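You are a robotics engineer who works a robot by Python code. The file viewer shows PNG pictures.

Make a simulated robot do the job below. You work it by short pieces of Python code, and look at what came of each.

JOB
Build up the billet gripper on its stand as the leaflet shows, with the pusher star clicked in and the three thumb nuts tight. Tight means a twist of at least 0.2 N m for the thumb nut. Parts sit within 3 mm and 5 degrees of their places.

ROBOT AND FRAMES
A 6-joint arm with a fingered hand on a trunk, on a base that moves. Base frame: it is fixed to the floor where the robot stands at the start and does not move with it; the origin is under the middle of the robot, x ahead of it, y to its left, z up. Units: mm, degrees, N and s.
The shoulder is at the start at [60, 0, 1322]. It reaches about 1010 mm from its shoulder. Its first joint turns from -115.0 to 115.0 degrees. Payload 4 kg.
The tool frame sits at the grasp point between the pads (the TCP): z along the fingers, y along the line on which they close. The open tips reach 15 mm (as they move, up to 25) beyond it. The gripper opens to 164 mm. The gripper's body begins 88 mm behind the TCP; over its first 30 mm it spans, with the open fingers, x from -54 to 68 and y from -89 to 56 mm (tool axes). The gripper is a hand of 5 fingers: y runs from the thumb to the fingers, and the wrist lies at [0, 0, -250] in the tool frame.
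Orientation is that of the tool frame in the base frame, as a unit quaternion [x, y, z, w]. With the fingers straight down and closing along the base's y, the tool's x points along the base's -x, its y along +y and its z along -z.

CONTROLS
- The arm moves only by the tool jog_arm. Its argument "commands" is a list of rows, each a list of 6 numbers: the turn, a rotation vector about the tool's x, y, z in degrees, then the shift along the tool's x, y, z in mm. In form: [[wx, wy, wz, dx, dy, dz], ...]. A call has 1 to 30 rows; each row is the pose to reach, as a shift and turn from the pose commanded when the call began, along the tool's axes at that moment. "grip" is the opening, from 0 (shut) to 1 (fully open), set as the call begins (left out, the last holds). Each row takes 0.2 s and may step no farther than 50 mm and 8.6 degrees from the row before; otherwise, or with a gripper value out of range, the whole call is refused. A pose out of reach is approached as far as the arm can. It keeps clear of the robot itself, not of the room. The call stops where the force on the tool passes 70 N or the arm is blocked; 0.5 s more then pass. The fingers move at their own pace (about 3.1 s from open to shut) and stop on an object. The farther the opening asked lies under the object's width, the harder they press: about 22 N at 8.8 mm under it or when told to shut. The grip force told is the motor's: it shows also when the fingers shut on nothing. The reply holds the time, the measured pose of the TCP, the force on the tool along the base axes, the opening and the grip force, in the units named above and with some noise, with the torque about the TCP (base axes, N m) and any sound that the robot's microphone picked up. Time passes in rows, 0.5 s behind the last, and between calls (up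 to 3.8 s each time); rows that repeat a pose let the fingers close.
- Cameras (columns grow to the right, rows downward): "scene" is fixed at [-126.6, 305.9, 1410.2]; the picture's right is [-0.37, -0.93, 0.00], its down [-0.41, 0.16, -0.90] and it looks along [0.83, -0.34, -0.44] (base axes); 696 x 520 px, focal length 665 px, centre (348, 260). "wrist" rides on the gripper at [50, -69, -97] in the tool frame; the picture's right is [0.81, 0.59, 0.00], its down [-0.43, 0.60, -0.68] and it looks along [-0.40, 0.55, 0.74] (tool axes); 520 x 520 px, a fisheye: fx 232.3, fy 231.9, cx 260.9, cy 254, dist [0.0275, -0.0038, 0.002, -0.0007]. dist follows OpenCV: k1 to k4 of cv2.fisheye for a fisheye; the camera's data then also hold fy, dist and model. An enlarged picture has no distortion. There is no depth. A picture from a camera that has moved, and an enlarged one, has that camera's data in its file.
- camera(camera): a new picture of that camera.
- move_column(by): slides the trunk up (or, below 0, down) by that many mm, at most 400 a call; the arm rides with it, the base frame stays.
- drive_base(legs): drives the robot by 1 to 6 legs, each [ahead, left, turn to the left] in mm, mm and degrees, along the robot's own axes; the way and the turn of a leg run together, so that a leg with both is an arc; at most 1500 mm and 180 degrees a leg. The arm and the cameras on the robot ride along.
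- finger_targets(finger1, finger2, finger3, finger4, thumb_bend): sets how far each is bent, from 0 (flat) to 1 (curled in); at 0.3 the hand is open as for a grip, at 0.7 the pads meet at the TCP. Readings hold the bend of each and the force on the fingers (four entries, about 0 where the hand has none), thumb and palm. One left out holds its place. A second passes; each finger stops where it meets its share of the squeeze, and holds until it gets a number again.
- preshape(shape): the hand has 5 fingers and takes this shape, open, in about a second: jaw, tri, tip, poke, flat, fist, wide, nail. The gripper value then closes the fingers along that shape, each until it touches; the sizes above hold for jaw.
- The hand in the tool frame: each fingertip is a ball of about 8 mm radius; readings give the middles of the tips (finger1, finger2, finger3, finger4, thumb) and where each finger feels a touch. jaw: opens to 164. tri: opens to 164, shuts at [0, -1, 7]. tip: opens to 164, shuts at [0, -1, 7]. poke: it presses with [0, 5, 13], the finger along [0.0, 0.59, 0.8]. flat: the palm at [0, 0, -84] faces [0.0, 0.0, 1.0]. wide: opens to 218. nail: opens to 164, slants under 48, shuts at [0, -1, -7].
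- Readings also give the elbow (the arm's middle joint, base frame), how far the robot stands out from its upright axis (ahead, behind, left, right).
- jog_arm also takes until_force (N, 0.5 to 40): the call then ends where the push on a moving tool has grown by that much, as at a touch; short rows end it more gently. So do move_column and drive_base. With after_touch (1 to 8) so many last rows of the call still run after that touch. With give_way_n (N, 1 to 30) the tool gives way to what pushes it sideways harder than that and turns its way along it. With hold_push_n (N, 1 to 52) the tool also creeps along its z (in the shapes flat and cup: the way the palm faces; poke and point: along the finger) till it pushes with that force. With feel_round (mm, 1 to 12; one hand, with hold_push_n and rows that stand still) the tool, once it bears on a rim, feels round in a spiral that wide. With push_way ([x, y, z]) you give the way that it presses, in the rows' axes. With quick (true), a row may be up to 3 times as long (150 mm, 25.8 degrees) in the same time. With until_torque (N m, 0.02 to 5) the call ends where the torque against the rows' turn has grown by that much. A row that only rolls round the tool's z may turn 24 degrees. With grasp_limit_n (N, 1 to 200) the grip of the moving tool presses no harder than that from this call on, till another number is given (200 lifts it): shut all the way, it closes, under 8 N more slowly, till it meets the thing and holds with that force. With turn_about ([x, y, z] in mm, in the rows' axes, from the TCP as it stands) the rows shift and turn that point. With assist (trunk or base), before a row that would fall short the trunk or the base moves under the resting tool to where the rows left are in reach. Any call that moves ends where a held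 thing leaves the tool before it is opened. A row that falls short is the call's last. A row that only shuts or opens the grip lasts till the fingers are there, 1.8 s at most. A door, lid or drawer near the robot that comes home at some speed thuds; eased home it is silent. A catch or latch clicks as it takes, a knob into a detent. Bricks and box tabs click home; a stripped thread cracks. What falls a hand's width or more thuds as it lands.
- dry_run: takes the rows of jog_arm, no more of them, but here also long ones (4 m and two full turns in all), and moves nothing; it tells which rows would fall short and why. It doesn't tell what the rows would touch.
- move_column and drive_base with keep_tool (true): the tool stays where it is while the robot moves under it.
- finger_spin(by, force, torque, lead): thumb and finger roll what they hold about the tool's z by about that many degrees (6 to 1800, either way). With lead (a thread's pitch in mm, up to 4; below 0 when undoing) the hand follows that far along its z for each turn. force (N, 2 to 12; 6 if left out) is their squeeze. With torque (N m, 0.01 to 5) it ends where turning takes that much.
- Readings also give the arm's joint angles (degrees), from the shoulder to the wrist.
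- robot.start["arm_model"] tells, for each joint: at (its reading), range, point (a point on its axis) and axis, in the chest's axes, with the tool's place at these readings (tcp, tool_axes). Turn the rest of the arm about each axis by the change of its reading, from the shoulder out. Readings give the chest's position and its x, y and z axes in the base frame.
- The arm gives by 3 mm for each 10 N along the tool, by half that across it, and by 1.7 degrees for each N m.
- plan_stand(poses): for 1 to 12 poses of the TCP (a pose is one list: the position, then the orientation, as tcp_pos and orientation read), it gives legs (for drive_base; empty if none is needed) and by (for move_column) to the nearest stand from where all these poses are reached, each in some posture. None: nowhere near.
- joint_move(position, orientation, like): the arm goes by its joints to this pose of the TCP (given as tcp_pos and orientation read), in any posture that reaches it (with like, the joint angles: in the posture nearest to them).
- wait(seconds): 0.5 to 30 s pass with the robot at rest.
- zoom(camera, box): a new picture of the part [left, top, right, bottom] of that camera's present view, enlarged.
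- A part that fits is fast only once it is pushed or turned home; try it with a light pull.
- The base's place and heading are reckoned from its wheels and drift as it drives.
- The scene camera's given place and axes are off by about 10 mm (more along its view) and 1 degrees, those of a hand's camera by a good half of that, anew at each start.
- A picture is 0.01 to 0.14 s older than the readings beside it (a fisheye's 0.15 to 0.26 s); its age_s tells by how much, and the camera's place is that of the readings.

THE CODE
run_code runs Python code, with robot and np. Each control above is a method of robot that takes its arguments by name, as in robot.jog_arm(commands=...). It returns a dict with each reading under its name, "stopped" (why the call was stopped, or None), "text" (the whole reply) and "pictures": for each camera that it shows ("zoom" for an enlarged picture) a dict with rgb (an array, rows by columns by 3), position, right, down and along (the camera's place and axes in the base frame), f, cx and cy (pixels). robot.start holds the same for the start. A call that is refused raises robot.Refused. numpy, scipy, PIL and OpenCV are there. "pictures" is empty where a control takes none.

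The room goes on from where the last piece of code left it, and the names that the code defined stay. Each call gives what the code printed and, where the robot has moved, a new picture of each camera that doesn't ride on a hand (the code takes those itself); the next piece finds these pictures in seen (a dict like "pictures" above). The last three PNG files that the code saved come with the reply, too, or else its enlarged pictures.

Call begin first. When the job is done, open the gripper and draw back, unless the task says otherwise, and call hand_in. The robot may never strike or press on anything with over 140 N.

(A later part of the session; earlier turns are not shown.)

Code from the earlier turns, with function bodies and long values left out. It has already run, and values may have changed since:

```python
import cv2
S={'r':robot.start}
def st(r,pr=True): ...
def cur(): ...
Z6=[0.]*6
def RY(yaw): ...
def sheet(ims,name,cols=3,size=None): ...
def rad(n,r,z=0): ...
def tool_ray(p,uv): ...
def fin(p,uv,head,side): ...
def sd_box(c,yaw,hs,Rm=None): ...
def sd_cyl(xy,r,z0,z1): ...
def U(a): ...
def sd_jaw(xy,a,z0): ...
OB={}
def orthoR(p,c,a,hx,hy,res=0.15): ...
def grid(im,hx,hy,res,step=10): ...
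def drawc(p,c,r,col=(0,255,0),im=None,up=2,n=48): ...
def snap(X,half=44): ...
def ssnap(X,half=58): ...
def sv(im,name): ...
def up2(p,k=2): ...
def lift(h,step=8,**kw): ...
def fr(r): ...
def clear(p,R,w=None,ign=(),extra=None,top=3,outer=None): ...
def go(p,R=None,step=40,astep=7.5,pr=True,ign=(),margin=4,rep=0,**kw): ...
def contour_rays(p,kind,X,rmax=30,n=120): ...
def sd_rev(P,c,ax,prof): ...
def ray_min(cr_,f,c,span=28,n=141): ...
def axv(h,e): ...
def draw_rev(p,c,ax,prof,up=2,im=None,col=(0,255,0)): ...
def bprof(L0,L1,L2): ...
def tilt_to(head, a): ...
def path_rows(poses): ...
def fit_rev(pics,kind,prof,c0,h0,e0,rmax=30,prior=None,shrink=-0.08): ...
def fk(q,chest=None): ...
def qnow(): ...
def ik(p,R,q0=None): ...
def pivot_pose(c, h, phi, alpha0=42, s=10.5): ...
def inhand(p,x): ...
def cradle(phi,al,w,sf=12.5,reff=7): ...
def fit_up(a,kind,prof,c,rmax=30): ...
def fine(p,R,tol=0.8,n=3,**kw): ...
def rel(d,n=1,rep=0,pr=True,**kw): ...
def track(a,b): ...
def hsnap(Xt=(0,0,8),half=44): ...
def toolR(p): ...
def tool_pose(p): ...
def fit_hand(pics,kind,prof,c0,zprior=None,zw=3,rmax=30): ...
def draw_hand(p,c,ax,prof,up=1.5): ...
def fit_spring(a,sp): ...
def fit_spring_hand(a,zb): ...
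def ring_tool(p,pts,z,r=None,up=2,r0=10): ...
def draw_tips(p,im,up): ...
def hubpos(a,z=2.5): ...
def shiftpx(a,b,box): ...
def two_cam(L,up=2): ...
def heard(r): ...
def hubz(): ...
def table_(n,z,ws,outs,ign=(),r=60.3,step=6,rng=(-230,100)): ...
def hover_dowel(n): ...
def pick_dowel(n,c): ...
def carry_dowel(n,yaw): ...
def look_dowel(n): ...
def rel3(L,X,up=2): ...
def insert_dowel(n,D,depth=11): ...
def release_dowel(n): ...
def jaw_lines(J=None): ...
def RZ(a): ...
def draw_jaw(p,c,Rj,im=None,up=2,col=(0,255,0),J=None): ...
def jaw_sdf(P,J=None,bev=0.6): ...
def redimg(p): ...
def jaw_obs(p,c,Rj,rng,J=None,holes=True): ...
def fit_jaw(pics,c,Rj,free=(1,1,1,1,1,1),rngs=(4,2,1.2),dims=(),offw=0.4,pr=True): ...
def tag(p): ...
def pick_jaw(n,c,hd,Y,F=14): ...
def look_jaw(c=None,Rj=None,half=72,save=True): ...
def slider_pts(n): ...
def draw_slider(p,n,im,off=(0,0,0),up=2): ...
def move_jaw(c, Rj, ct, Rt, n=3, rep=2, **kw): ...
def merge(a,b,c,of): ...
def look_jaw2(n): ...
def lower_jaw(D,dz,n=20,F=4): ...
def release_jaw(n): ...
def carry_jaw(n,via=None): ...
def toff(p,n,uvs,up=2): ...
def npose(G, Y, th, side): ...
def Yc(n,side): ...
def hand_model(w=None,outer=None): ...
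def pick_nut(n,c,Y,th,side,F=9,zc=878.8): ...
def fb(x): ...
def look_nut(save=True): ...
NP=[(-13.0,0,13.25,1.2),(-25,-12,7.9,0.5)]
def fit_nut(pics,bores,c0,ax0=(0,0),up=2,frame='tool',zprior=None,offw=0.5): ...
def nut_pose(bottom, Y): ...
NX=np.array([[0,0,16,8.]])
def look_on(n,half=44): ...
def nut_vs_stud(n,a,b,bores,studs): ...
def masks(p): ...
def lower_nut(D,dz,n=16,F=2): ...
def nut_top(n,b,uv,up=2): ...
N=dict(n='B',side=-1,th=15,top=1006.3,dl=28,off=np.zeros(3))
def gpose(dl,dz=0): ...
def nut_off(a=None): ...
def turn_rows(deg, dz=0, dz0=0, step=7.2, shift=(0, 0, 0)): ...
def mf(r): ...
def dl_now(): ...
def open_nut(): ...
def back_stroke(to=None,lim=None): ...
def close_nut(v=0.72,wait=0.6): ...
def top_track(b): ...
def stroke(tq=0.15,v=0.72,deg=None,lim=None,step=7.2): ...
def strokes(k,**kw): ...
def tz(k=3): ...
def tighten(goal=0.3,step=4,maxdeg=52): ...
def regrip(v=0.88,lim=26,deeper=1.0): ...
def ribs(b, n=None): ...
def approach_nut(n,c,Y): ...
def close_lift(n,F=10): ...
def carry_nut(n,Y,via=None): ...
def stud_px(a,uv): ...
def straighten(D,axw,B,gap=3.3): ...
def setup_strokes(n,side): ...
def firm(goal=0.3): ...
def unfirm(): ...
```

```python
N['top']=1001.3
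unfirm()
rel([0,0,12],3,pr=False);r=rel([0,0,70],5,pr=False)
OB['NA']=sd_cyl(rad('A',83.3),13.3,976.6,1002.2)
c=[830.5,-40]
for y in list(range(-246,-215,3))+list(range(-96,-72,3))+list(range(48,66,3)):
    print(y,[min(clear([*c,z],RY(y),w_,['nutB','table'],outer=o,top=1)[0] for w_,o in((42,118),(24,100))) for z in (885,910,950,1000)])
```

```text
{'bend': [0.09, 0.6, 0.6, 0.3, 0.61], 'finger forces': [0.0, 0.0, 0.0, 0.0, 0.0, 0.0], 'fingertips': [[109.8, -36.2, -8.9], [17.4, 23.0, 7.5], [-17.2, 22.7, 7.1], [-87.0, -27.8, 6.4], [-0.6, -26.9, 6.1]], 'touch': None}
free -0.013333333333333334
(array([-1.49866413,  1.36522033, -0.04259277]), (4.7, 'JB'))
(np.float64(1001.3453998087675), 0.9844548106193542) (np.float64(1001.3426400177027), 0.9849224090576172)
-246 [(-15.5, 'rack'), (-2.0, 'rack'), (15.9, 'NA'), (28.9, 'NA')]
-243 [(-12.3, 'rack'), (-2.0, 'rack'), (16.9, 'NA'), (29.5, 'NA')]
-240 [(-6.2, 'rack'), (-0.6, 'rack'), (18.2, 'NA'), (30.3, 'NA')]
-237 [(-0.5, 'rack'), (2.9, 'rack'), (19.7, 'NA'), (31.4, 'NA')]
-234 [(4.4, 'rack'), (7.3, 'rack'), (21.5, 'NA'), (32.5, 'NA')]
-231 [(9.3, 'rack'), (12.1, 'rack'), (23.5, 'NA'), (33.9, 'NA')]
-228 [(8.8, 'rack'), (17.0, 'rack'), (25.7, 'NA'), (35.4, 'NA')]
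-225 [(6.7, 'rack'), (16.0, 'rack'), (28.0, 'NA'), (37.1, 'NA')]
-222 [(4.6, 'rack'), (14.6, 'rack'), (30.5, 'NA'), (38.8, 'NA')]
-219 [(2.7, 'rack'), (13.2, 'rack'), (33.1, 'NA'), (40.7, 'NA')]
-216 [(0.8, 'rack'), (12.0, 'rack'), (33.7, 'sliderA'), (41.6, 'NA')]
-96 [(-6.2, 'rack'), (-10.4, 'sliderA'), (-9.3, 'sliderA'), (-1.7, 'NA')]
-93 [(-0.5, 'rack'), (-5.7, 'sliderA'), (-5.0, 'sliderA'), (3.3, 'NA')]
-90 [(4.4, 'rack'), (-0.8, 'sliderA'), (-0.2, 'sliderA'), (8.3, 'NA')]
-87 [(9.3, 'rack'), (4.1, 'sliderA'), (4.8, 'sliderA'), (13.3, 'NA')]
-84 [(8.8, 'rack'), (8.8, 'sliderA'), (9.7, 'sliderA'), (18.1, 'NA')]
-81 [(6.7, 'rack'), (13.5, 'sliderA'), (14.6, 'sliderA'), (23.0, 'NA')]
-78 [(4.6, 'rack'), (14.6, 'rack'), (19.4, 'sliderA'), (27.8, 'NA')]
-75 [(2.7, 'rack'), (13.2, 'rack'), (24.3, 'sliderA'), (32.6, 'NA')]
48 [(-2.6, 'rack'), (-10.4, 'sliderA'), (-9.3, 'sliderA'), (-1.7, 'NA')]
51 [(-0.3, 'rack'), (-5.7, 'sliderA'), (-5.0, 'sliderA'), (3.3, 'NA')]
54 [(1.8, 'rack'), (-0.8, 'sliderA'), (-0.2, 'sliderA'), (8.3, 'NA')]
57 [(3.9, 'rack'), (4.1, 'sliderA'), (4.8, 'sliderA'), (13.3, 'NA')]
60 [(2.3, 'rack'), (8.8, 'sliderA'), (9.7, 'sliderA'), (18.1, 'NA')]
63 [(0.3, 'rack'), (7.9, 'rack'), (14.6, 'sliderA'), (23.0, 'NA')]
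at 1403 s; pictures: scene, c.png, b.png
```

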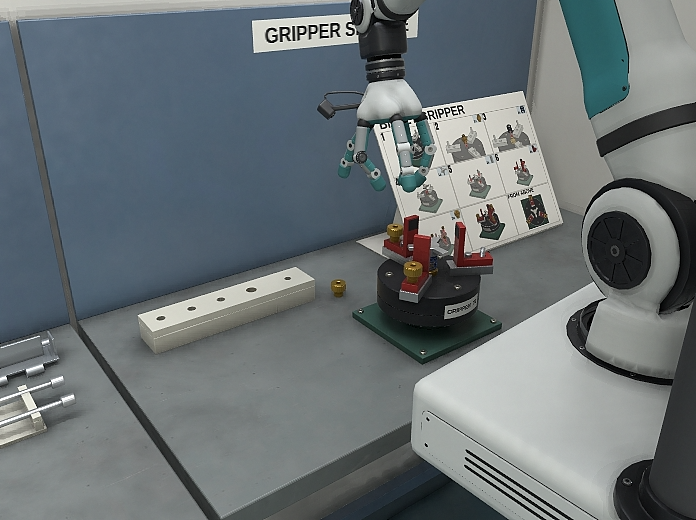

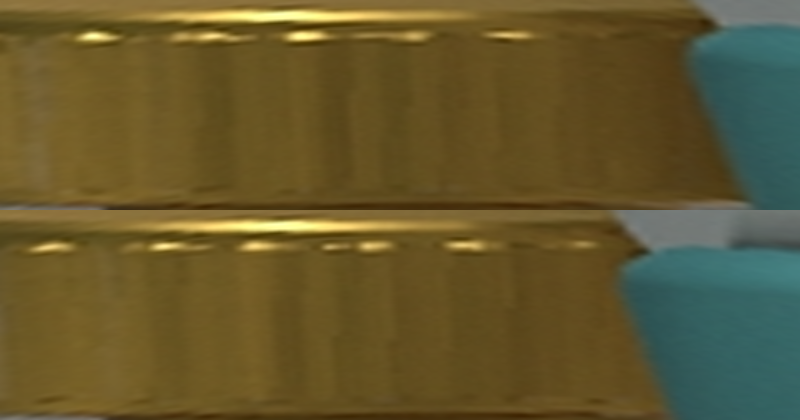

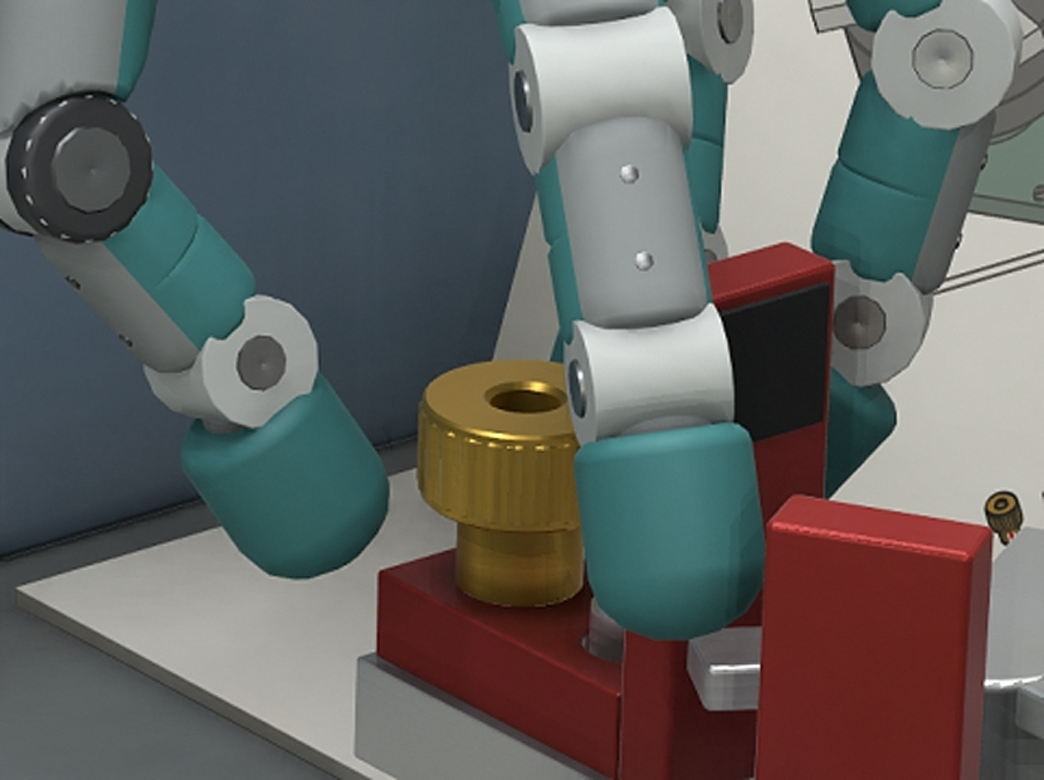

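```python
r=go([790,-60,1090],RY(-200),pr=False)
r=st(robot.jog_arm(commands=[Z6]*4,grip=42/164,grasp_limit_n=10),False)
Y=-229.5;c=np.array([830.5,-40,885.])
def npick(z): return npose([c[0],c[1],z-6.5],Y,4,1)
r=go(*npick(1060),pr=False);fr(r);print(r['joint angles'])
print([clear(*npick(z),None,['nutB','table'],top=2) for z in (950,908,884)])
r=go(*npick(908),step=15,rep=3,pr=False,until_force=4)
a=snap(np.r_[c[:2],875],half=44);c=fit_up(a,'brass',NP,c,rmax=18)
r=go(*npick(884.3),step=5,ign=['nutB'],rep=3,margin=2,until_force=4)
N['top']=885.0
for i in range(5):
    e,a,c=nut_off();print('e',e.round(2),S['r']['tcp_pos'])
    if np.linalg.norm(e[:2])<1.1 and -0.3<e[2]<2.5: break
    rel([e[0]*0.7,e[1]*0.7,(e[2]-1)*0.7],2,rep=2,pr=False)
sv(draw_rev(a,c,np.array([0,0,1.]),NP,up=1.5),'a.png');fr(S['r'])
```

```text
{'bend': [0.0, 0.6, 0.59, 0.0, 0.6], 'finger forces': [0.0, 0.1, 0.1, 0.1, 0.1, 0.0], 'fingertips': [[112.8, -37.3, -11.5], [17.4, 23.0, 7.5], [-16.8, 24.6, 6.6], [-112.6, -37.0, -11.3], [0.2, -28.6, 6.1]], 'touch': None}
[7.6, 25.4, 0.0, 94.6, -4.4, 58.0, 154.3]
[[(23.9, 'NA'), (25.6, 'JA')], [(16.8, 'rack'), (20.4, 'sliderA')], [(8.3, 'rack'), (22.3, 'sliderA')]]
up [ 8.3185e+02 -3.9650e+01  6.0000e-02] 0.07
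t 1416.2 stop None pos [832.0, -38.9, 884.7] q [0.908, -0.418, 0.032, 0.013] F [-0.9, -0.3, 0.0] T [0.0, -0.01, -0.02] w 42.2 ff 0.0
e [-0.53 -1.54  1.26] [832.0, -38.9, 884.7]
e [0.1  1.15 0.16] [831.0, -40.1, 884.9]
e [-0.7  -1.71  0.16] [831.7, -38.6, 884.9]
e [ 1.05 -0.84  0.99] [831.3, -39.9, 884.2]
e [ 1.03 -0.87  0.99] [831.3, -39.9, 884.2]
{'bend': [0.0, 0.6, 0.59, 0.0, 0.6], 'finger forces': [0.0, 0.1, 0.0, 0.0, 0.0, 0.1], 'fingertips': [[112.8, -37.3, -11.5], [17.4, 23.0, 7.5], [-16.8, 24.6, 6.6], [-112.6, -37.0, -11.3], [0.2, -28.6, 6.1]], 'touch': None}
at 1421 s; pictures: scene, a.png
```

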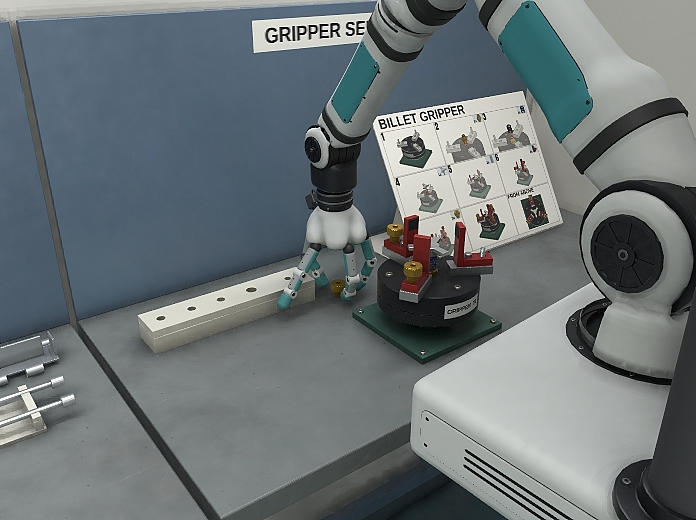

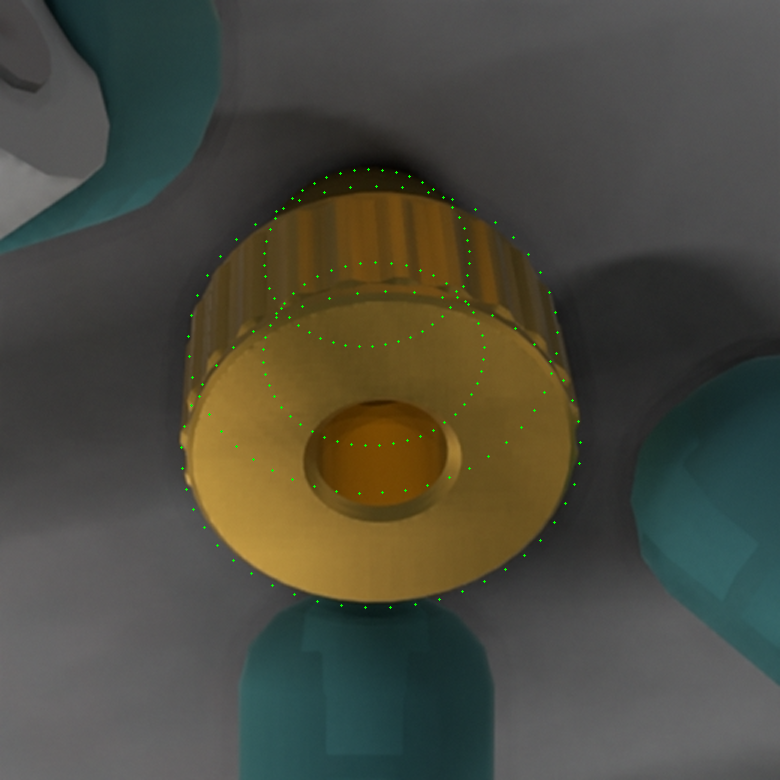

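```python
a,b=close_lift('nutB')
r=st(robot.wait(seconds=3),False);a2=hsnap((0,0,10),44)
fit_nut([a],[None],np.array([0,0,-0.5]),zprior=-0.5);fit_nut([a2],[None],np.array([0,0,-0.5]),zprior=-0.5);fr(r)
```

```text
t 1422.9 stop None pos [832.6, -41.2, 882.8] q [0.908, -0.418, 0.032, 0.013] F [-0.6, 0.6, -0.2] T [0.0, -0.01, -0.02] w 21.9 ff 9.6
{'bend': [0.18, 0.65, 0.65, 0.19, 0.64], 'finger forces': [0.0, 4.9, 5.5, 0.1, 8.1, 0.0], 'fingertips': [[99.5, -32.0, -0.1], [9.8, 14.6, 5.8], [-10.8, 14.3, 6.7], [-97.2, -32.9, 1.8], [0.3, -18.2, 5.6]], 'touch': [None, [5.4, 11.6, 5.8], [-8.0, 9.9, 6.4], None, [0.8, -11.9, 6.6]]}
t 1425.7 stop None pos [833.1, -42.0, 906.7] q [0.908, -0.418, 0.033, 0.012] F [0.0, -0.9, -0.7] T [0.02, -0.01, 0.01] w 89.2 ff 9.2
{'bend': [0.15, 0.65, 0.65, 0.19, 0.64], 'finger forces': [0.1, 4.9, 5.5, 0.0, 8.2, 0.0], 'fingertips': [[102.6, -33.0, -2.9], [9.8, 14.6, 5.8], [-10.8, 14.3, 6.7], [-97.2, -32.9, 1.8], [0.3, -18.2, 5.6]], 'touch': [None, [5.8, 12.0, 6.6], [-7.8, 9.9, 7.7], None, [0.9, -12.3, 6.0]]}
[]
nut c [-2.04  0.09 -2.22] lean [1.2 0.8] offs,sh [-0.    0.   -0.    0.42  0.27 -1.09 -0.99 -0.07] med 0.04
nut c [-2.92  1.51 -0.64] lean [1.1 3. ] offs,sh [ 0.   -0.   -0.    0.67] med 0.03
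nut c [-2.84  1.47 -0.64] lean [1.2 3.2] offs,sh [ 0.   -0.   -0.    0.67] med 0.04
{'bend': [0.15, 0.65, 0.65, 0.19, 0.64], 'finger forces': [0.0, 5.0, 5.5, 0.1, 8.2, 0.0], 'fingertips': [[102.6, -33.0, -2.9], [9.8, 14.6, 5.8], [-10.8, 14.3, 6.7], [-97.2, -32.9, 1.8], [0.3, -18.2, 5.6]], 'touch': [None, [5.8, 10.5, 5.9], [-7.7, 9.6, 6.9], None, [2.0, -11.2, 5.4]]}
at 1429 s; pictures: scene, a.png, b.png
```

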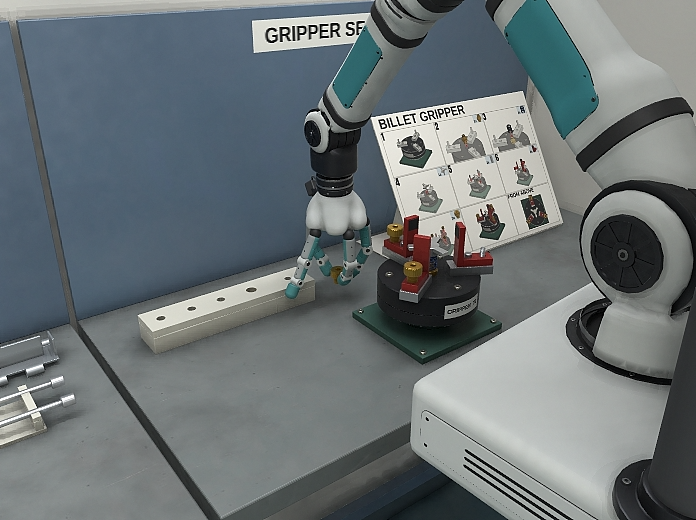

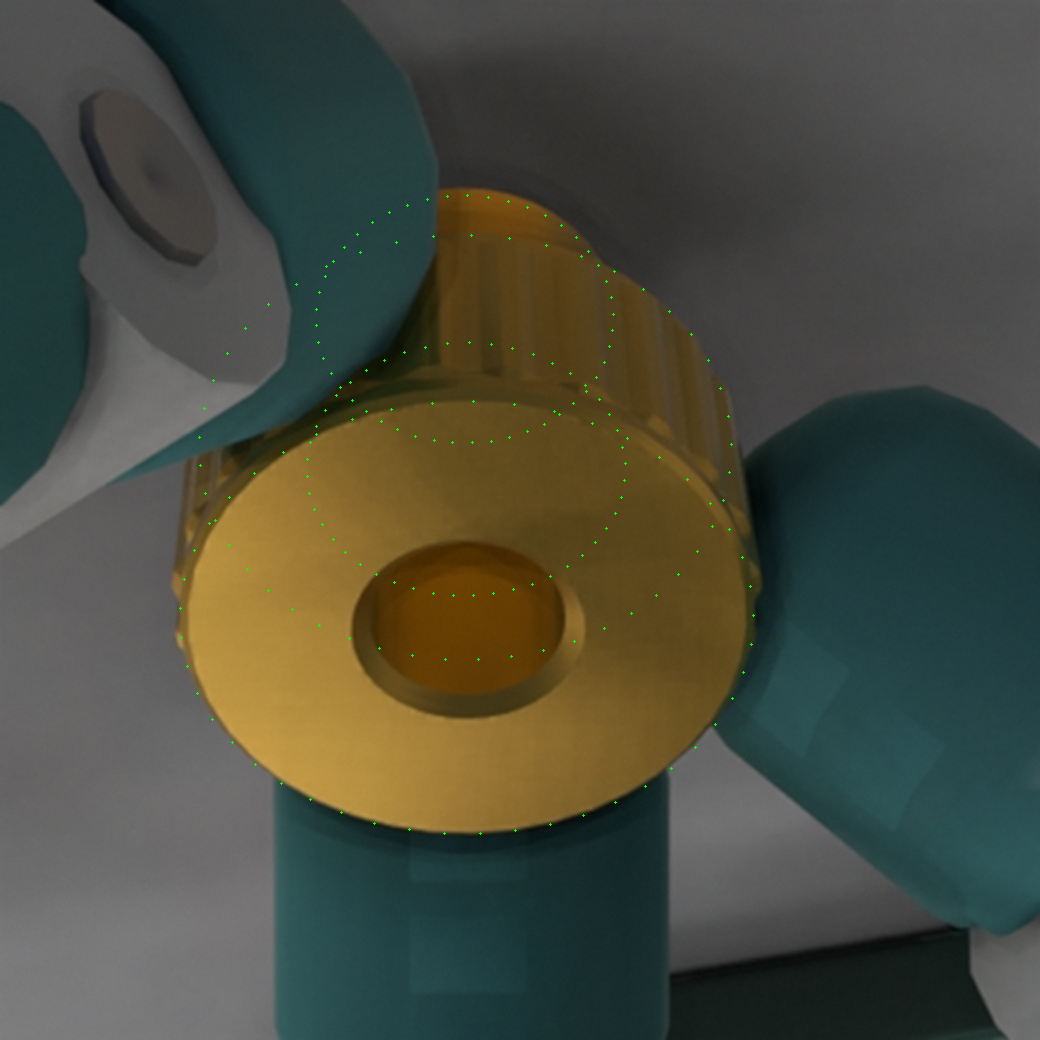

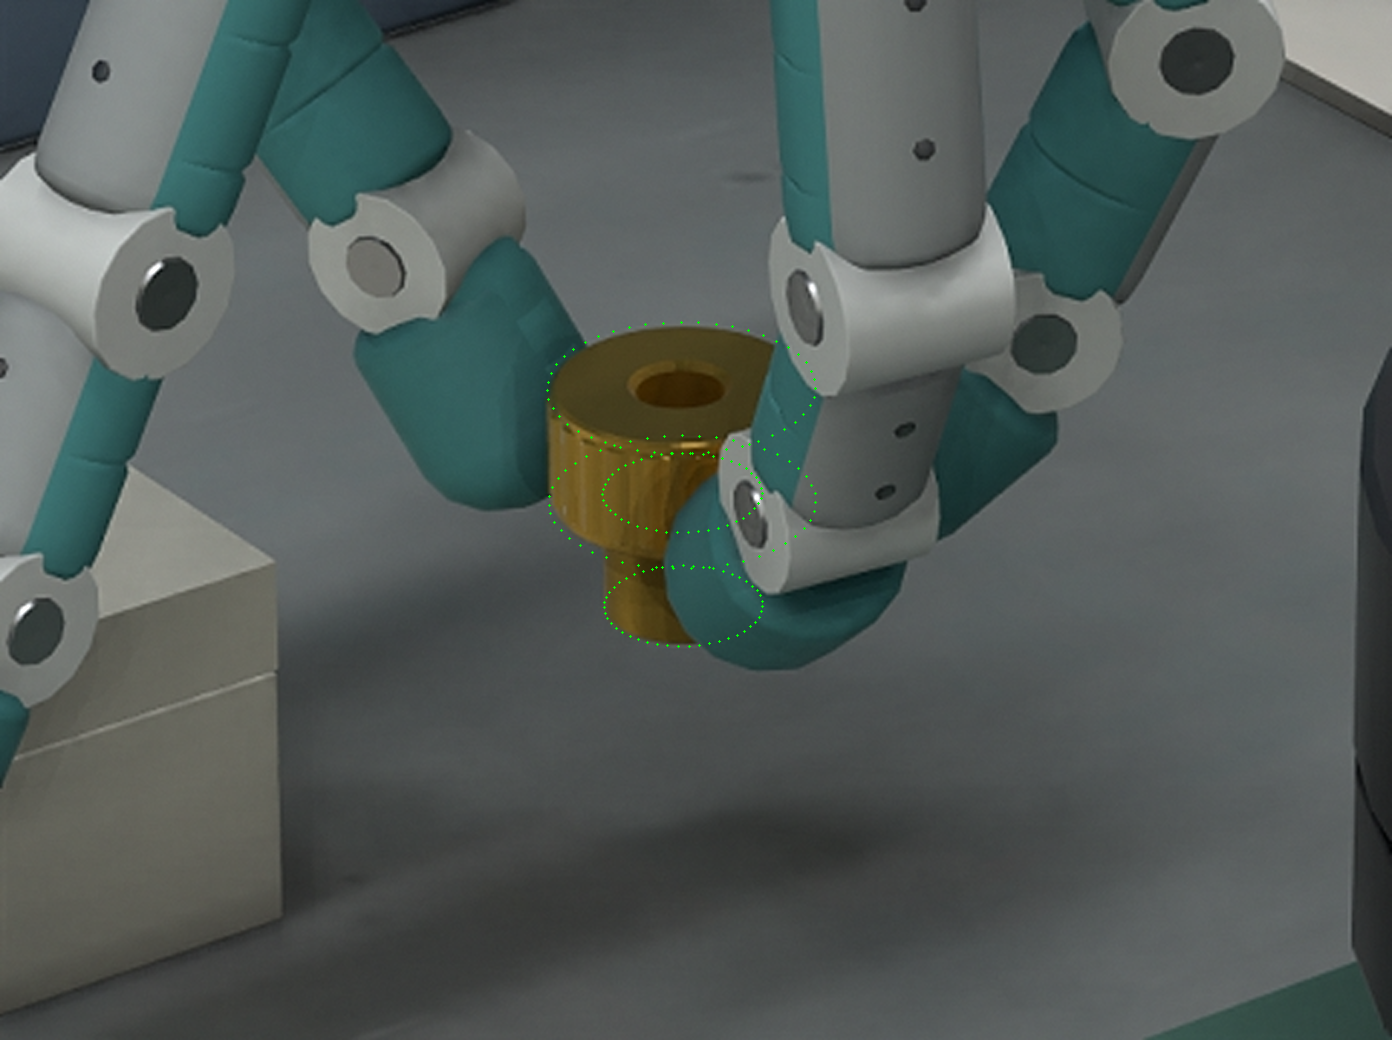

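```python
S['nc']=np.array([-1.7,-0.3,-2.8]);v=np.array([1.2/57.3,0.6/57.3,-1]);S['nax']=v/np.linalg.norm(v);S['extra']=NX
a,b=carry_nut('C',Yc('C',1)-360)
```

```text
{'bend': [0.0, 0.65, 0.65, 0.18, 0.64], 'finger forces': [0.1, 4.9, 5.4, 0.0, 8.0, 0.1], 'fingertips': [[112.2, -35.8, -11.0], [9.8, 14.6, 5.8], [-10.9, 14.0, 6.2], [-97.5, -32.2, 0.9], [0.3, -18.2, 5.6]], 'touch': [None, [6.7, 11.0, 6.2], [-8.4, 9.9, 7.0], None, [1.1, -12.6, 5.5]]}
[30.9, 2.0, 0.0, 124.3, 0.7, 52.9, 21.2]
[(16.9, 'studC'), (17.9, 'JC'), (18.6, 'JA')] [(6.8, 'studC'), (8.1, 'arm0'), (13.0, 'dowC')]
t 1440.5 stop None pos [674.4, -217.2, 1020.2] q [0.877, 0.481, 0.012, -0.002] F [0.2, 0.3, 0.0] T [0.0, 0.01, 0.0] w 99.8 ff 9.6
at 1441 s; pictures: scene, a.png, b.png
```

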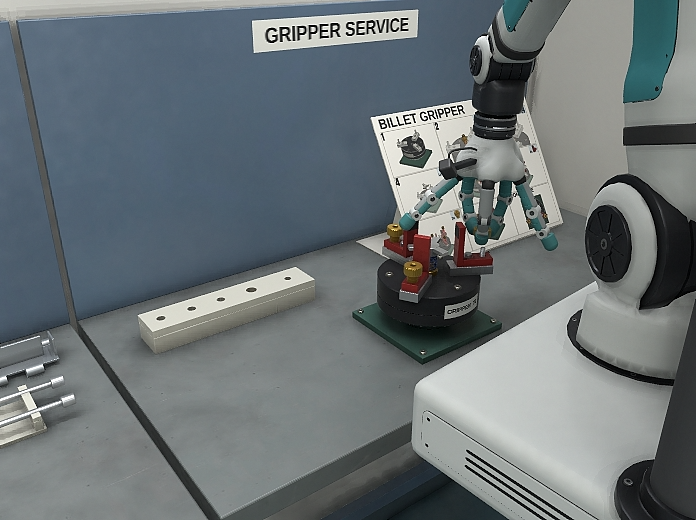

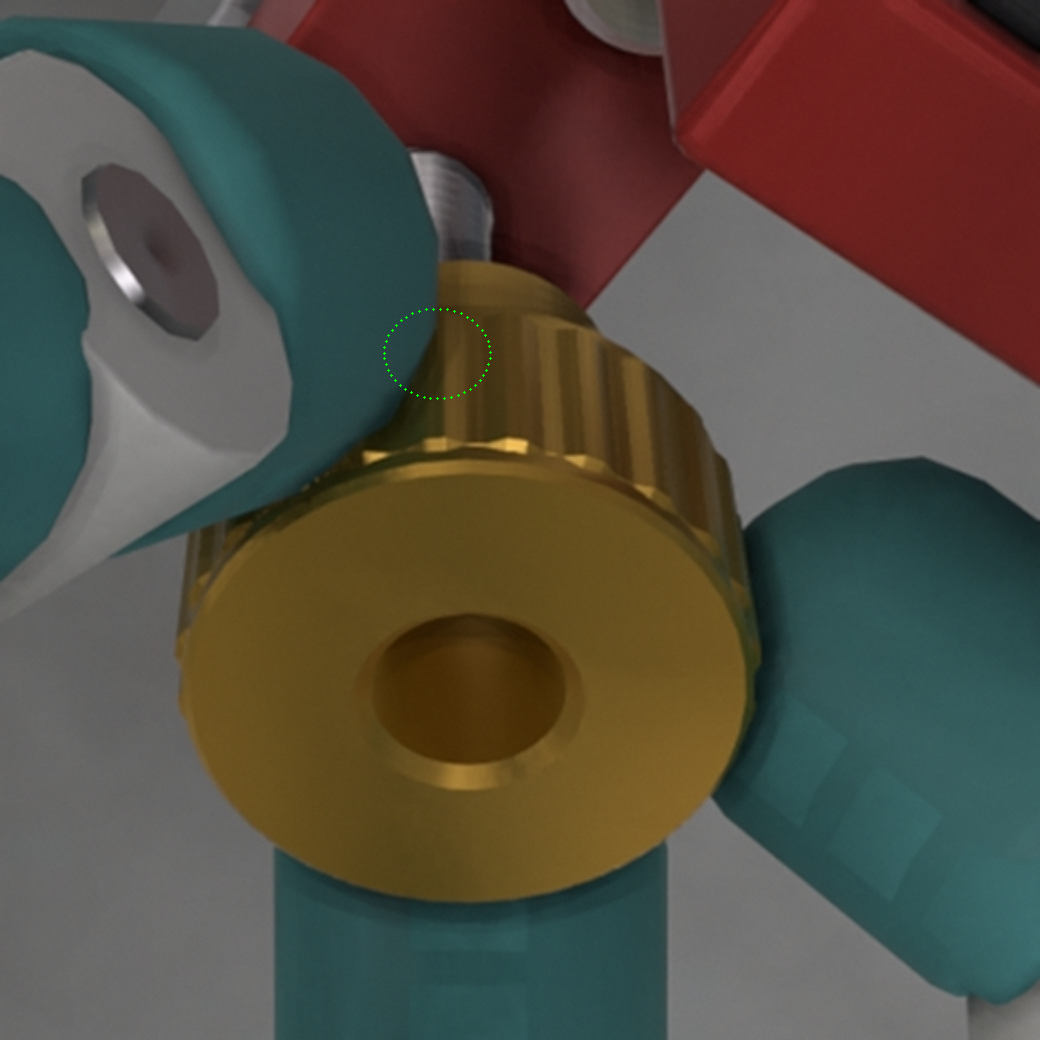

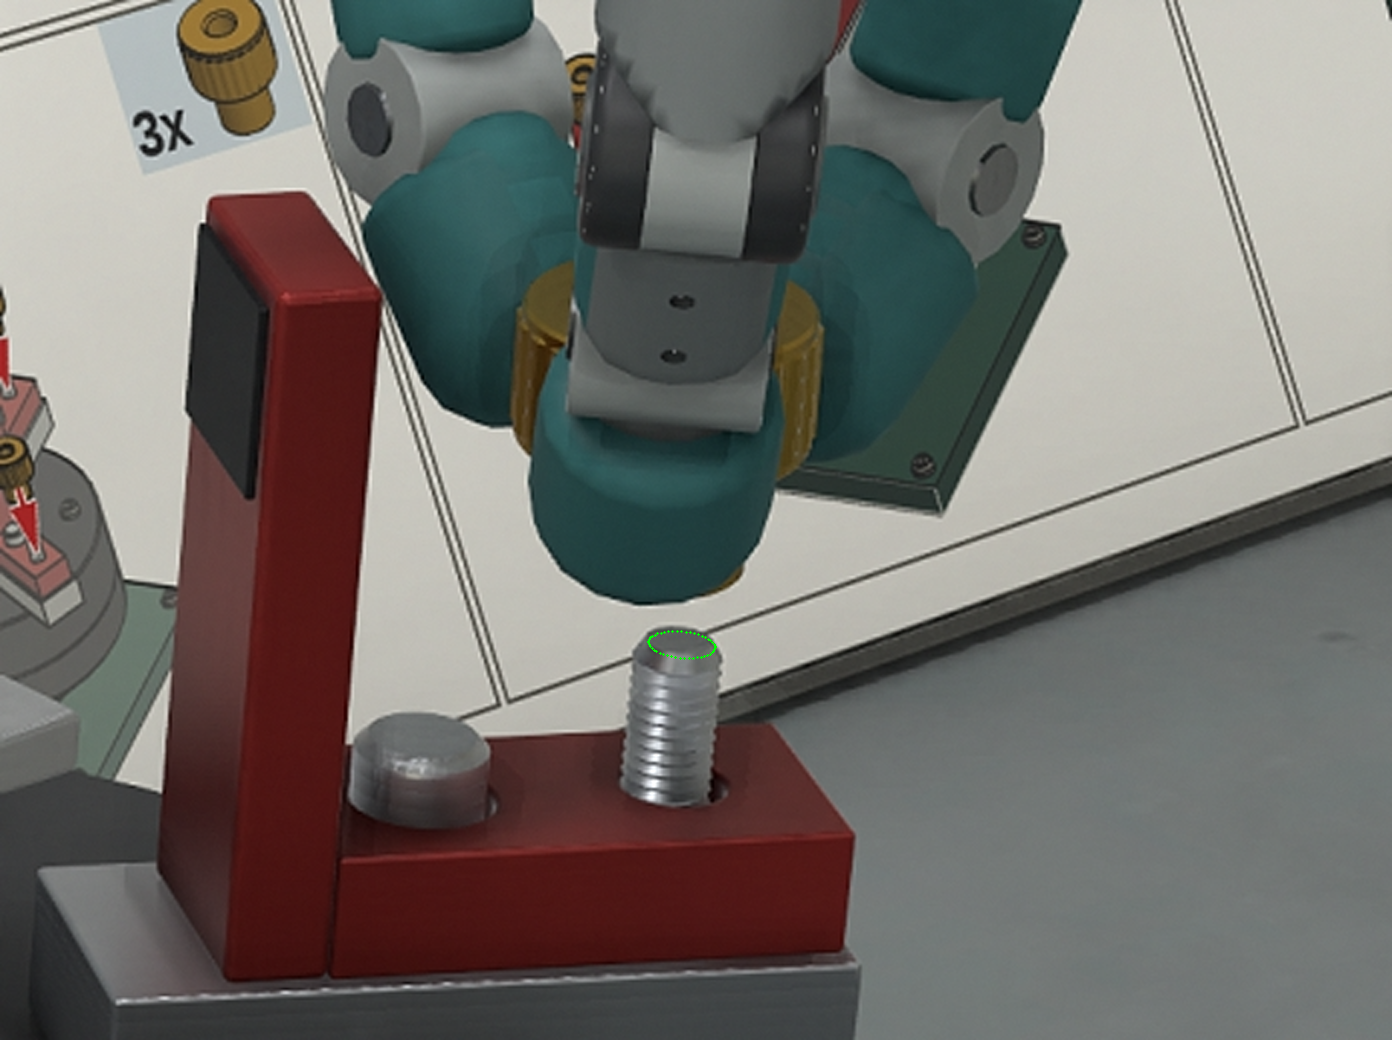

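```python
sp=stud_px(a,(423,212));print(sp)
D,axw,B=nut_vs_stud('C',a,b,[(469,700),None],[sp,(679,641)])
```

```text
[420.61848625 344.67206588]
nut c [-0.29 -1.7  -2.76] lean [1.5 1. ] offs,sh [ 0.   -0.   -0.   -0.    0.97  0.03 -0.43 -0.11] med 0.0
axis world deg [ 0.6 -0.1]
bottom px [463. 390.]
bottom px [648. 568.]
part-target [1.57 2.72 6.97] res 0.29
at 1441 s; pictures: c.png
```

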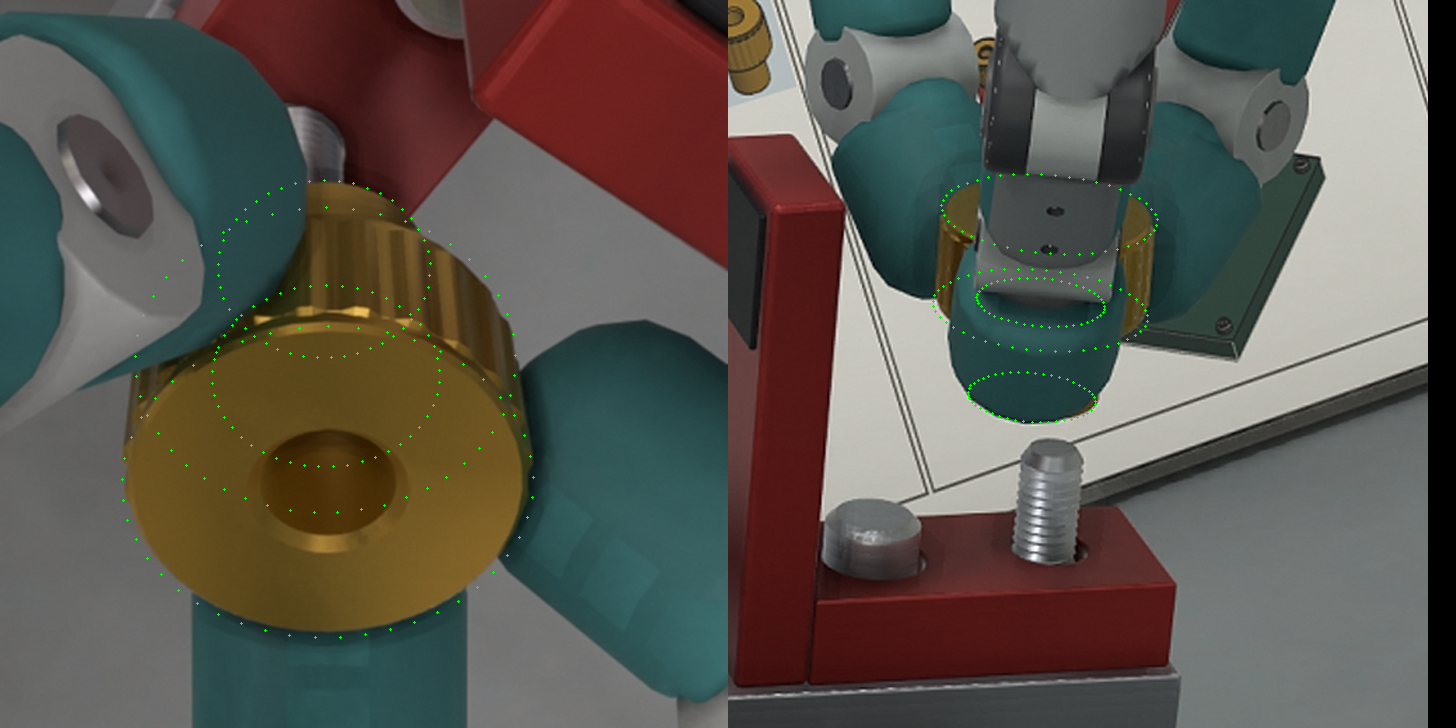

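```python
r=straighten(D,axw,B,gap=3.5)
a,b=look_on('C')
```

```text
t 1441.9 stop None pos [671.0, -218.2, 1014.2] q [0.877, 0.481, 0.013, 0.002] F [0.8, -0.7, -1.1] T [-0.01, 0.01, -0.02] w 99.8 ff 9.5
at 1442 s; pictures: scene, a.png, b.png
```

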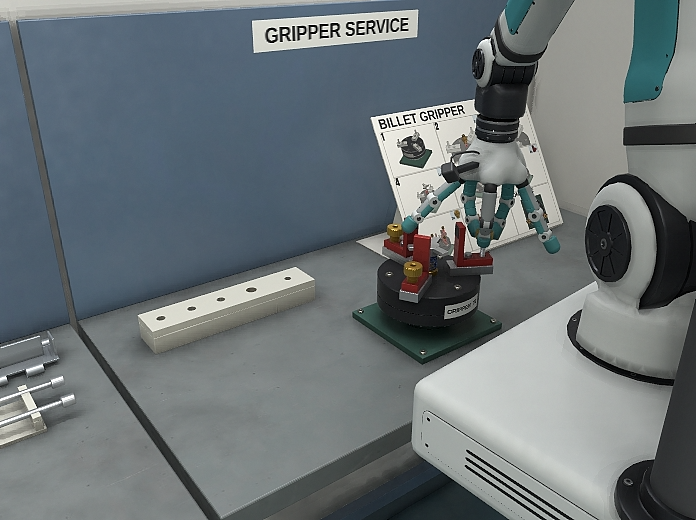

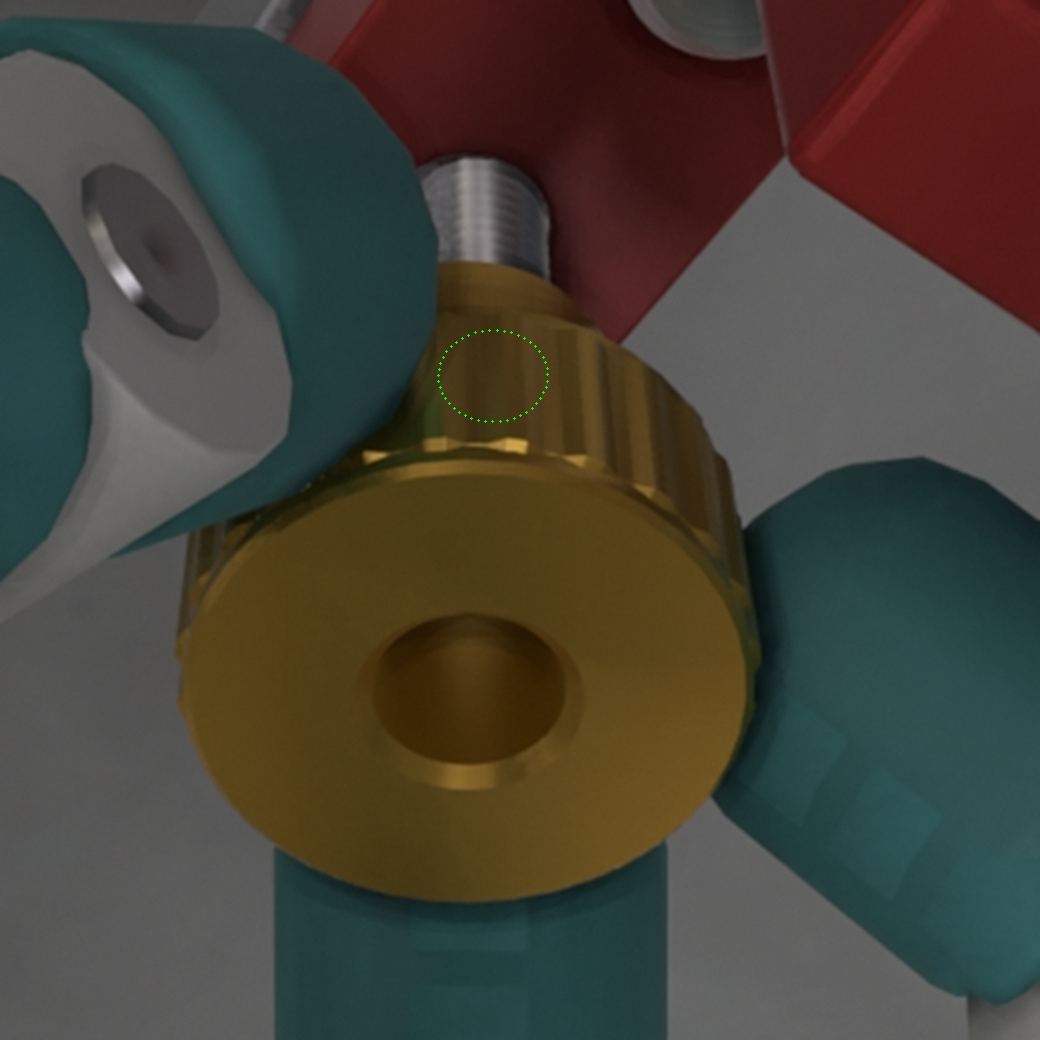

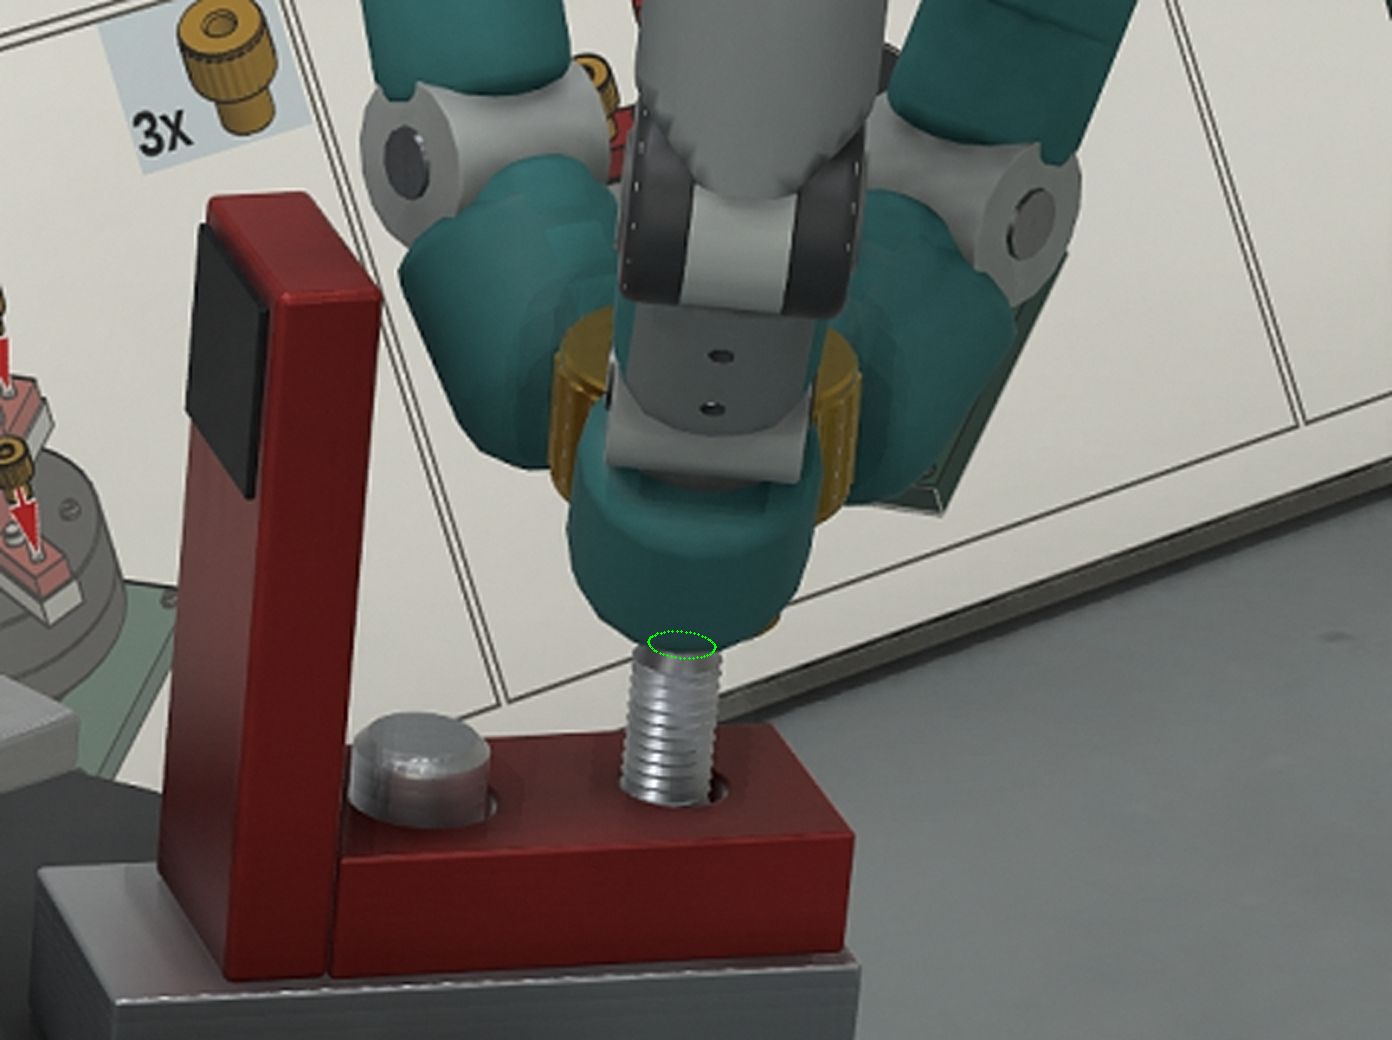

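```python
sp=stud_px(a,(479,220));print(sp)
D=rel3([(a,(463,390),sp),(b,(685,609),(679,641))],rad('C',83.3,990.7))
r=lower_nut(D,D[2]+7.5,n=18);print(clear(*cur(),None,['studC']))
a,b=look_on('C')
```

```text
[481.69793577 359.6205042 ]
part-target [-1.14  0.35  3.7 ] res 0.17
t 1445.8 stop None pos [673.7, -218.6, 1006.0] q [0.877, 0.481, 0.013, 0.002] F [0.1, -0.4, -0.9] T [0.0, 0.0, -0.01] w 99.8 ff 9.5
{'bend': [0.0, 0.65, 0.65, 0.18, 0.64], 'finger forces': [0.1, 4.8, 5.4, 0.0, 8.3, 0.0], 'fingertips': [[112.2, -35.8, -11.0], [10.3, 13.8, 5.7], [-10.9, 14.0, 6.2], [-97.5, -32.2, 0.9], [0.3, -18.2, 5.6]], 'touch': [None, [5.8, 11.1, 6.0], [-7.2, 9.2, 7.2], None, [0.9, -11.8, 6.5]]}
[]
[(8.6, 'arm0'), (13.3, 'dowC'), (14.3, 'JC')]
at 1446 s; pictures: scene, a.png, b.png
```

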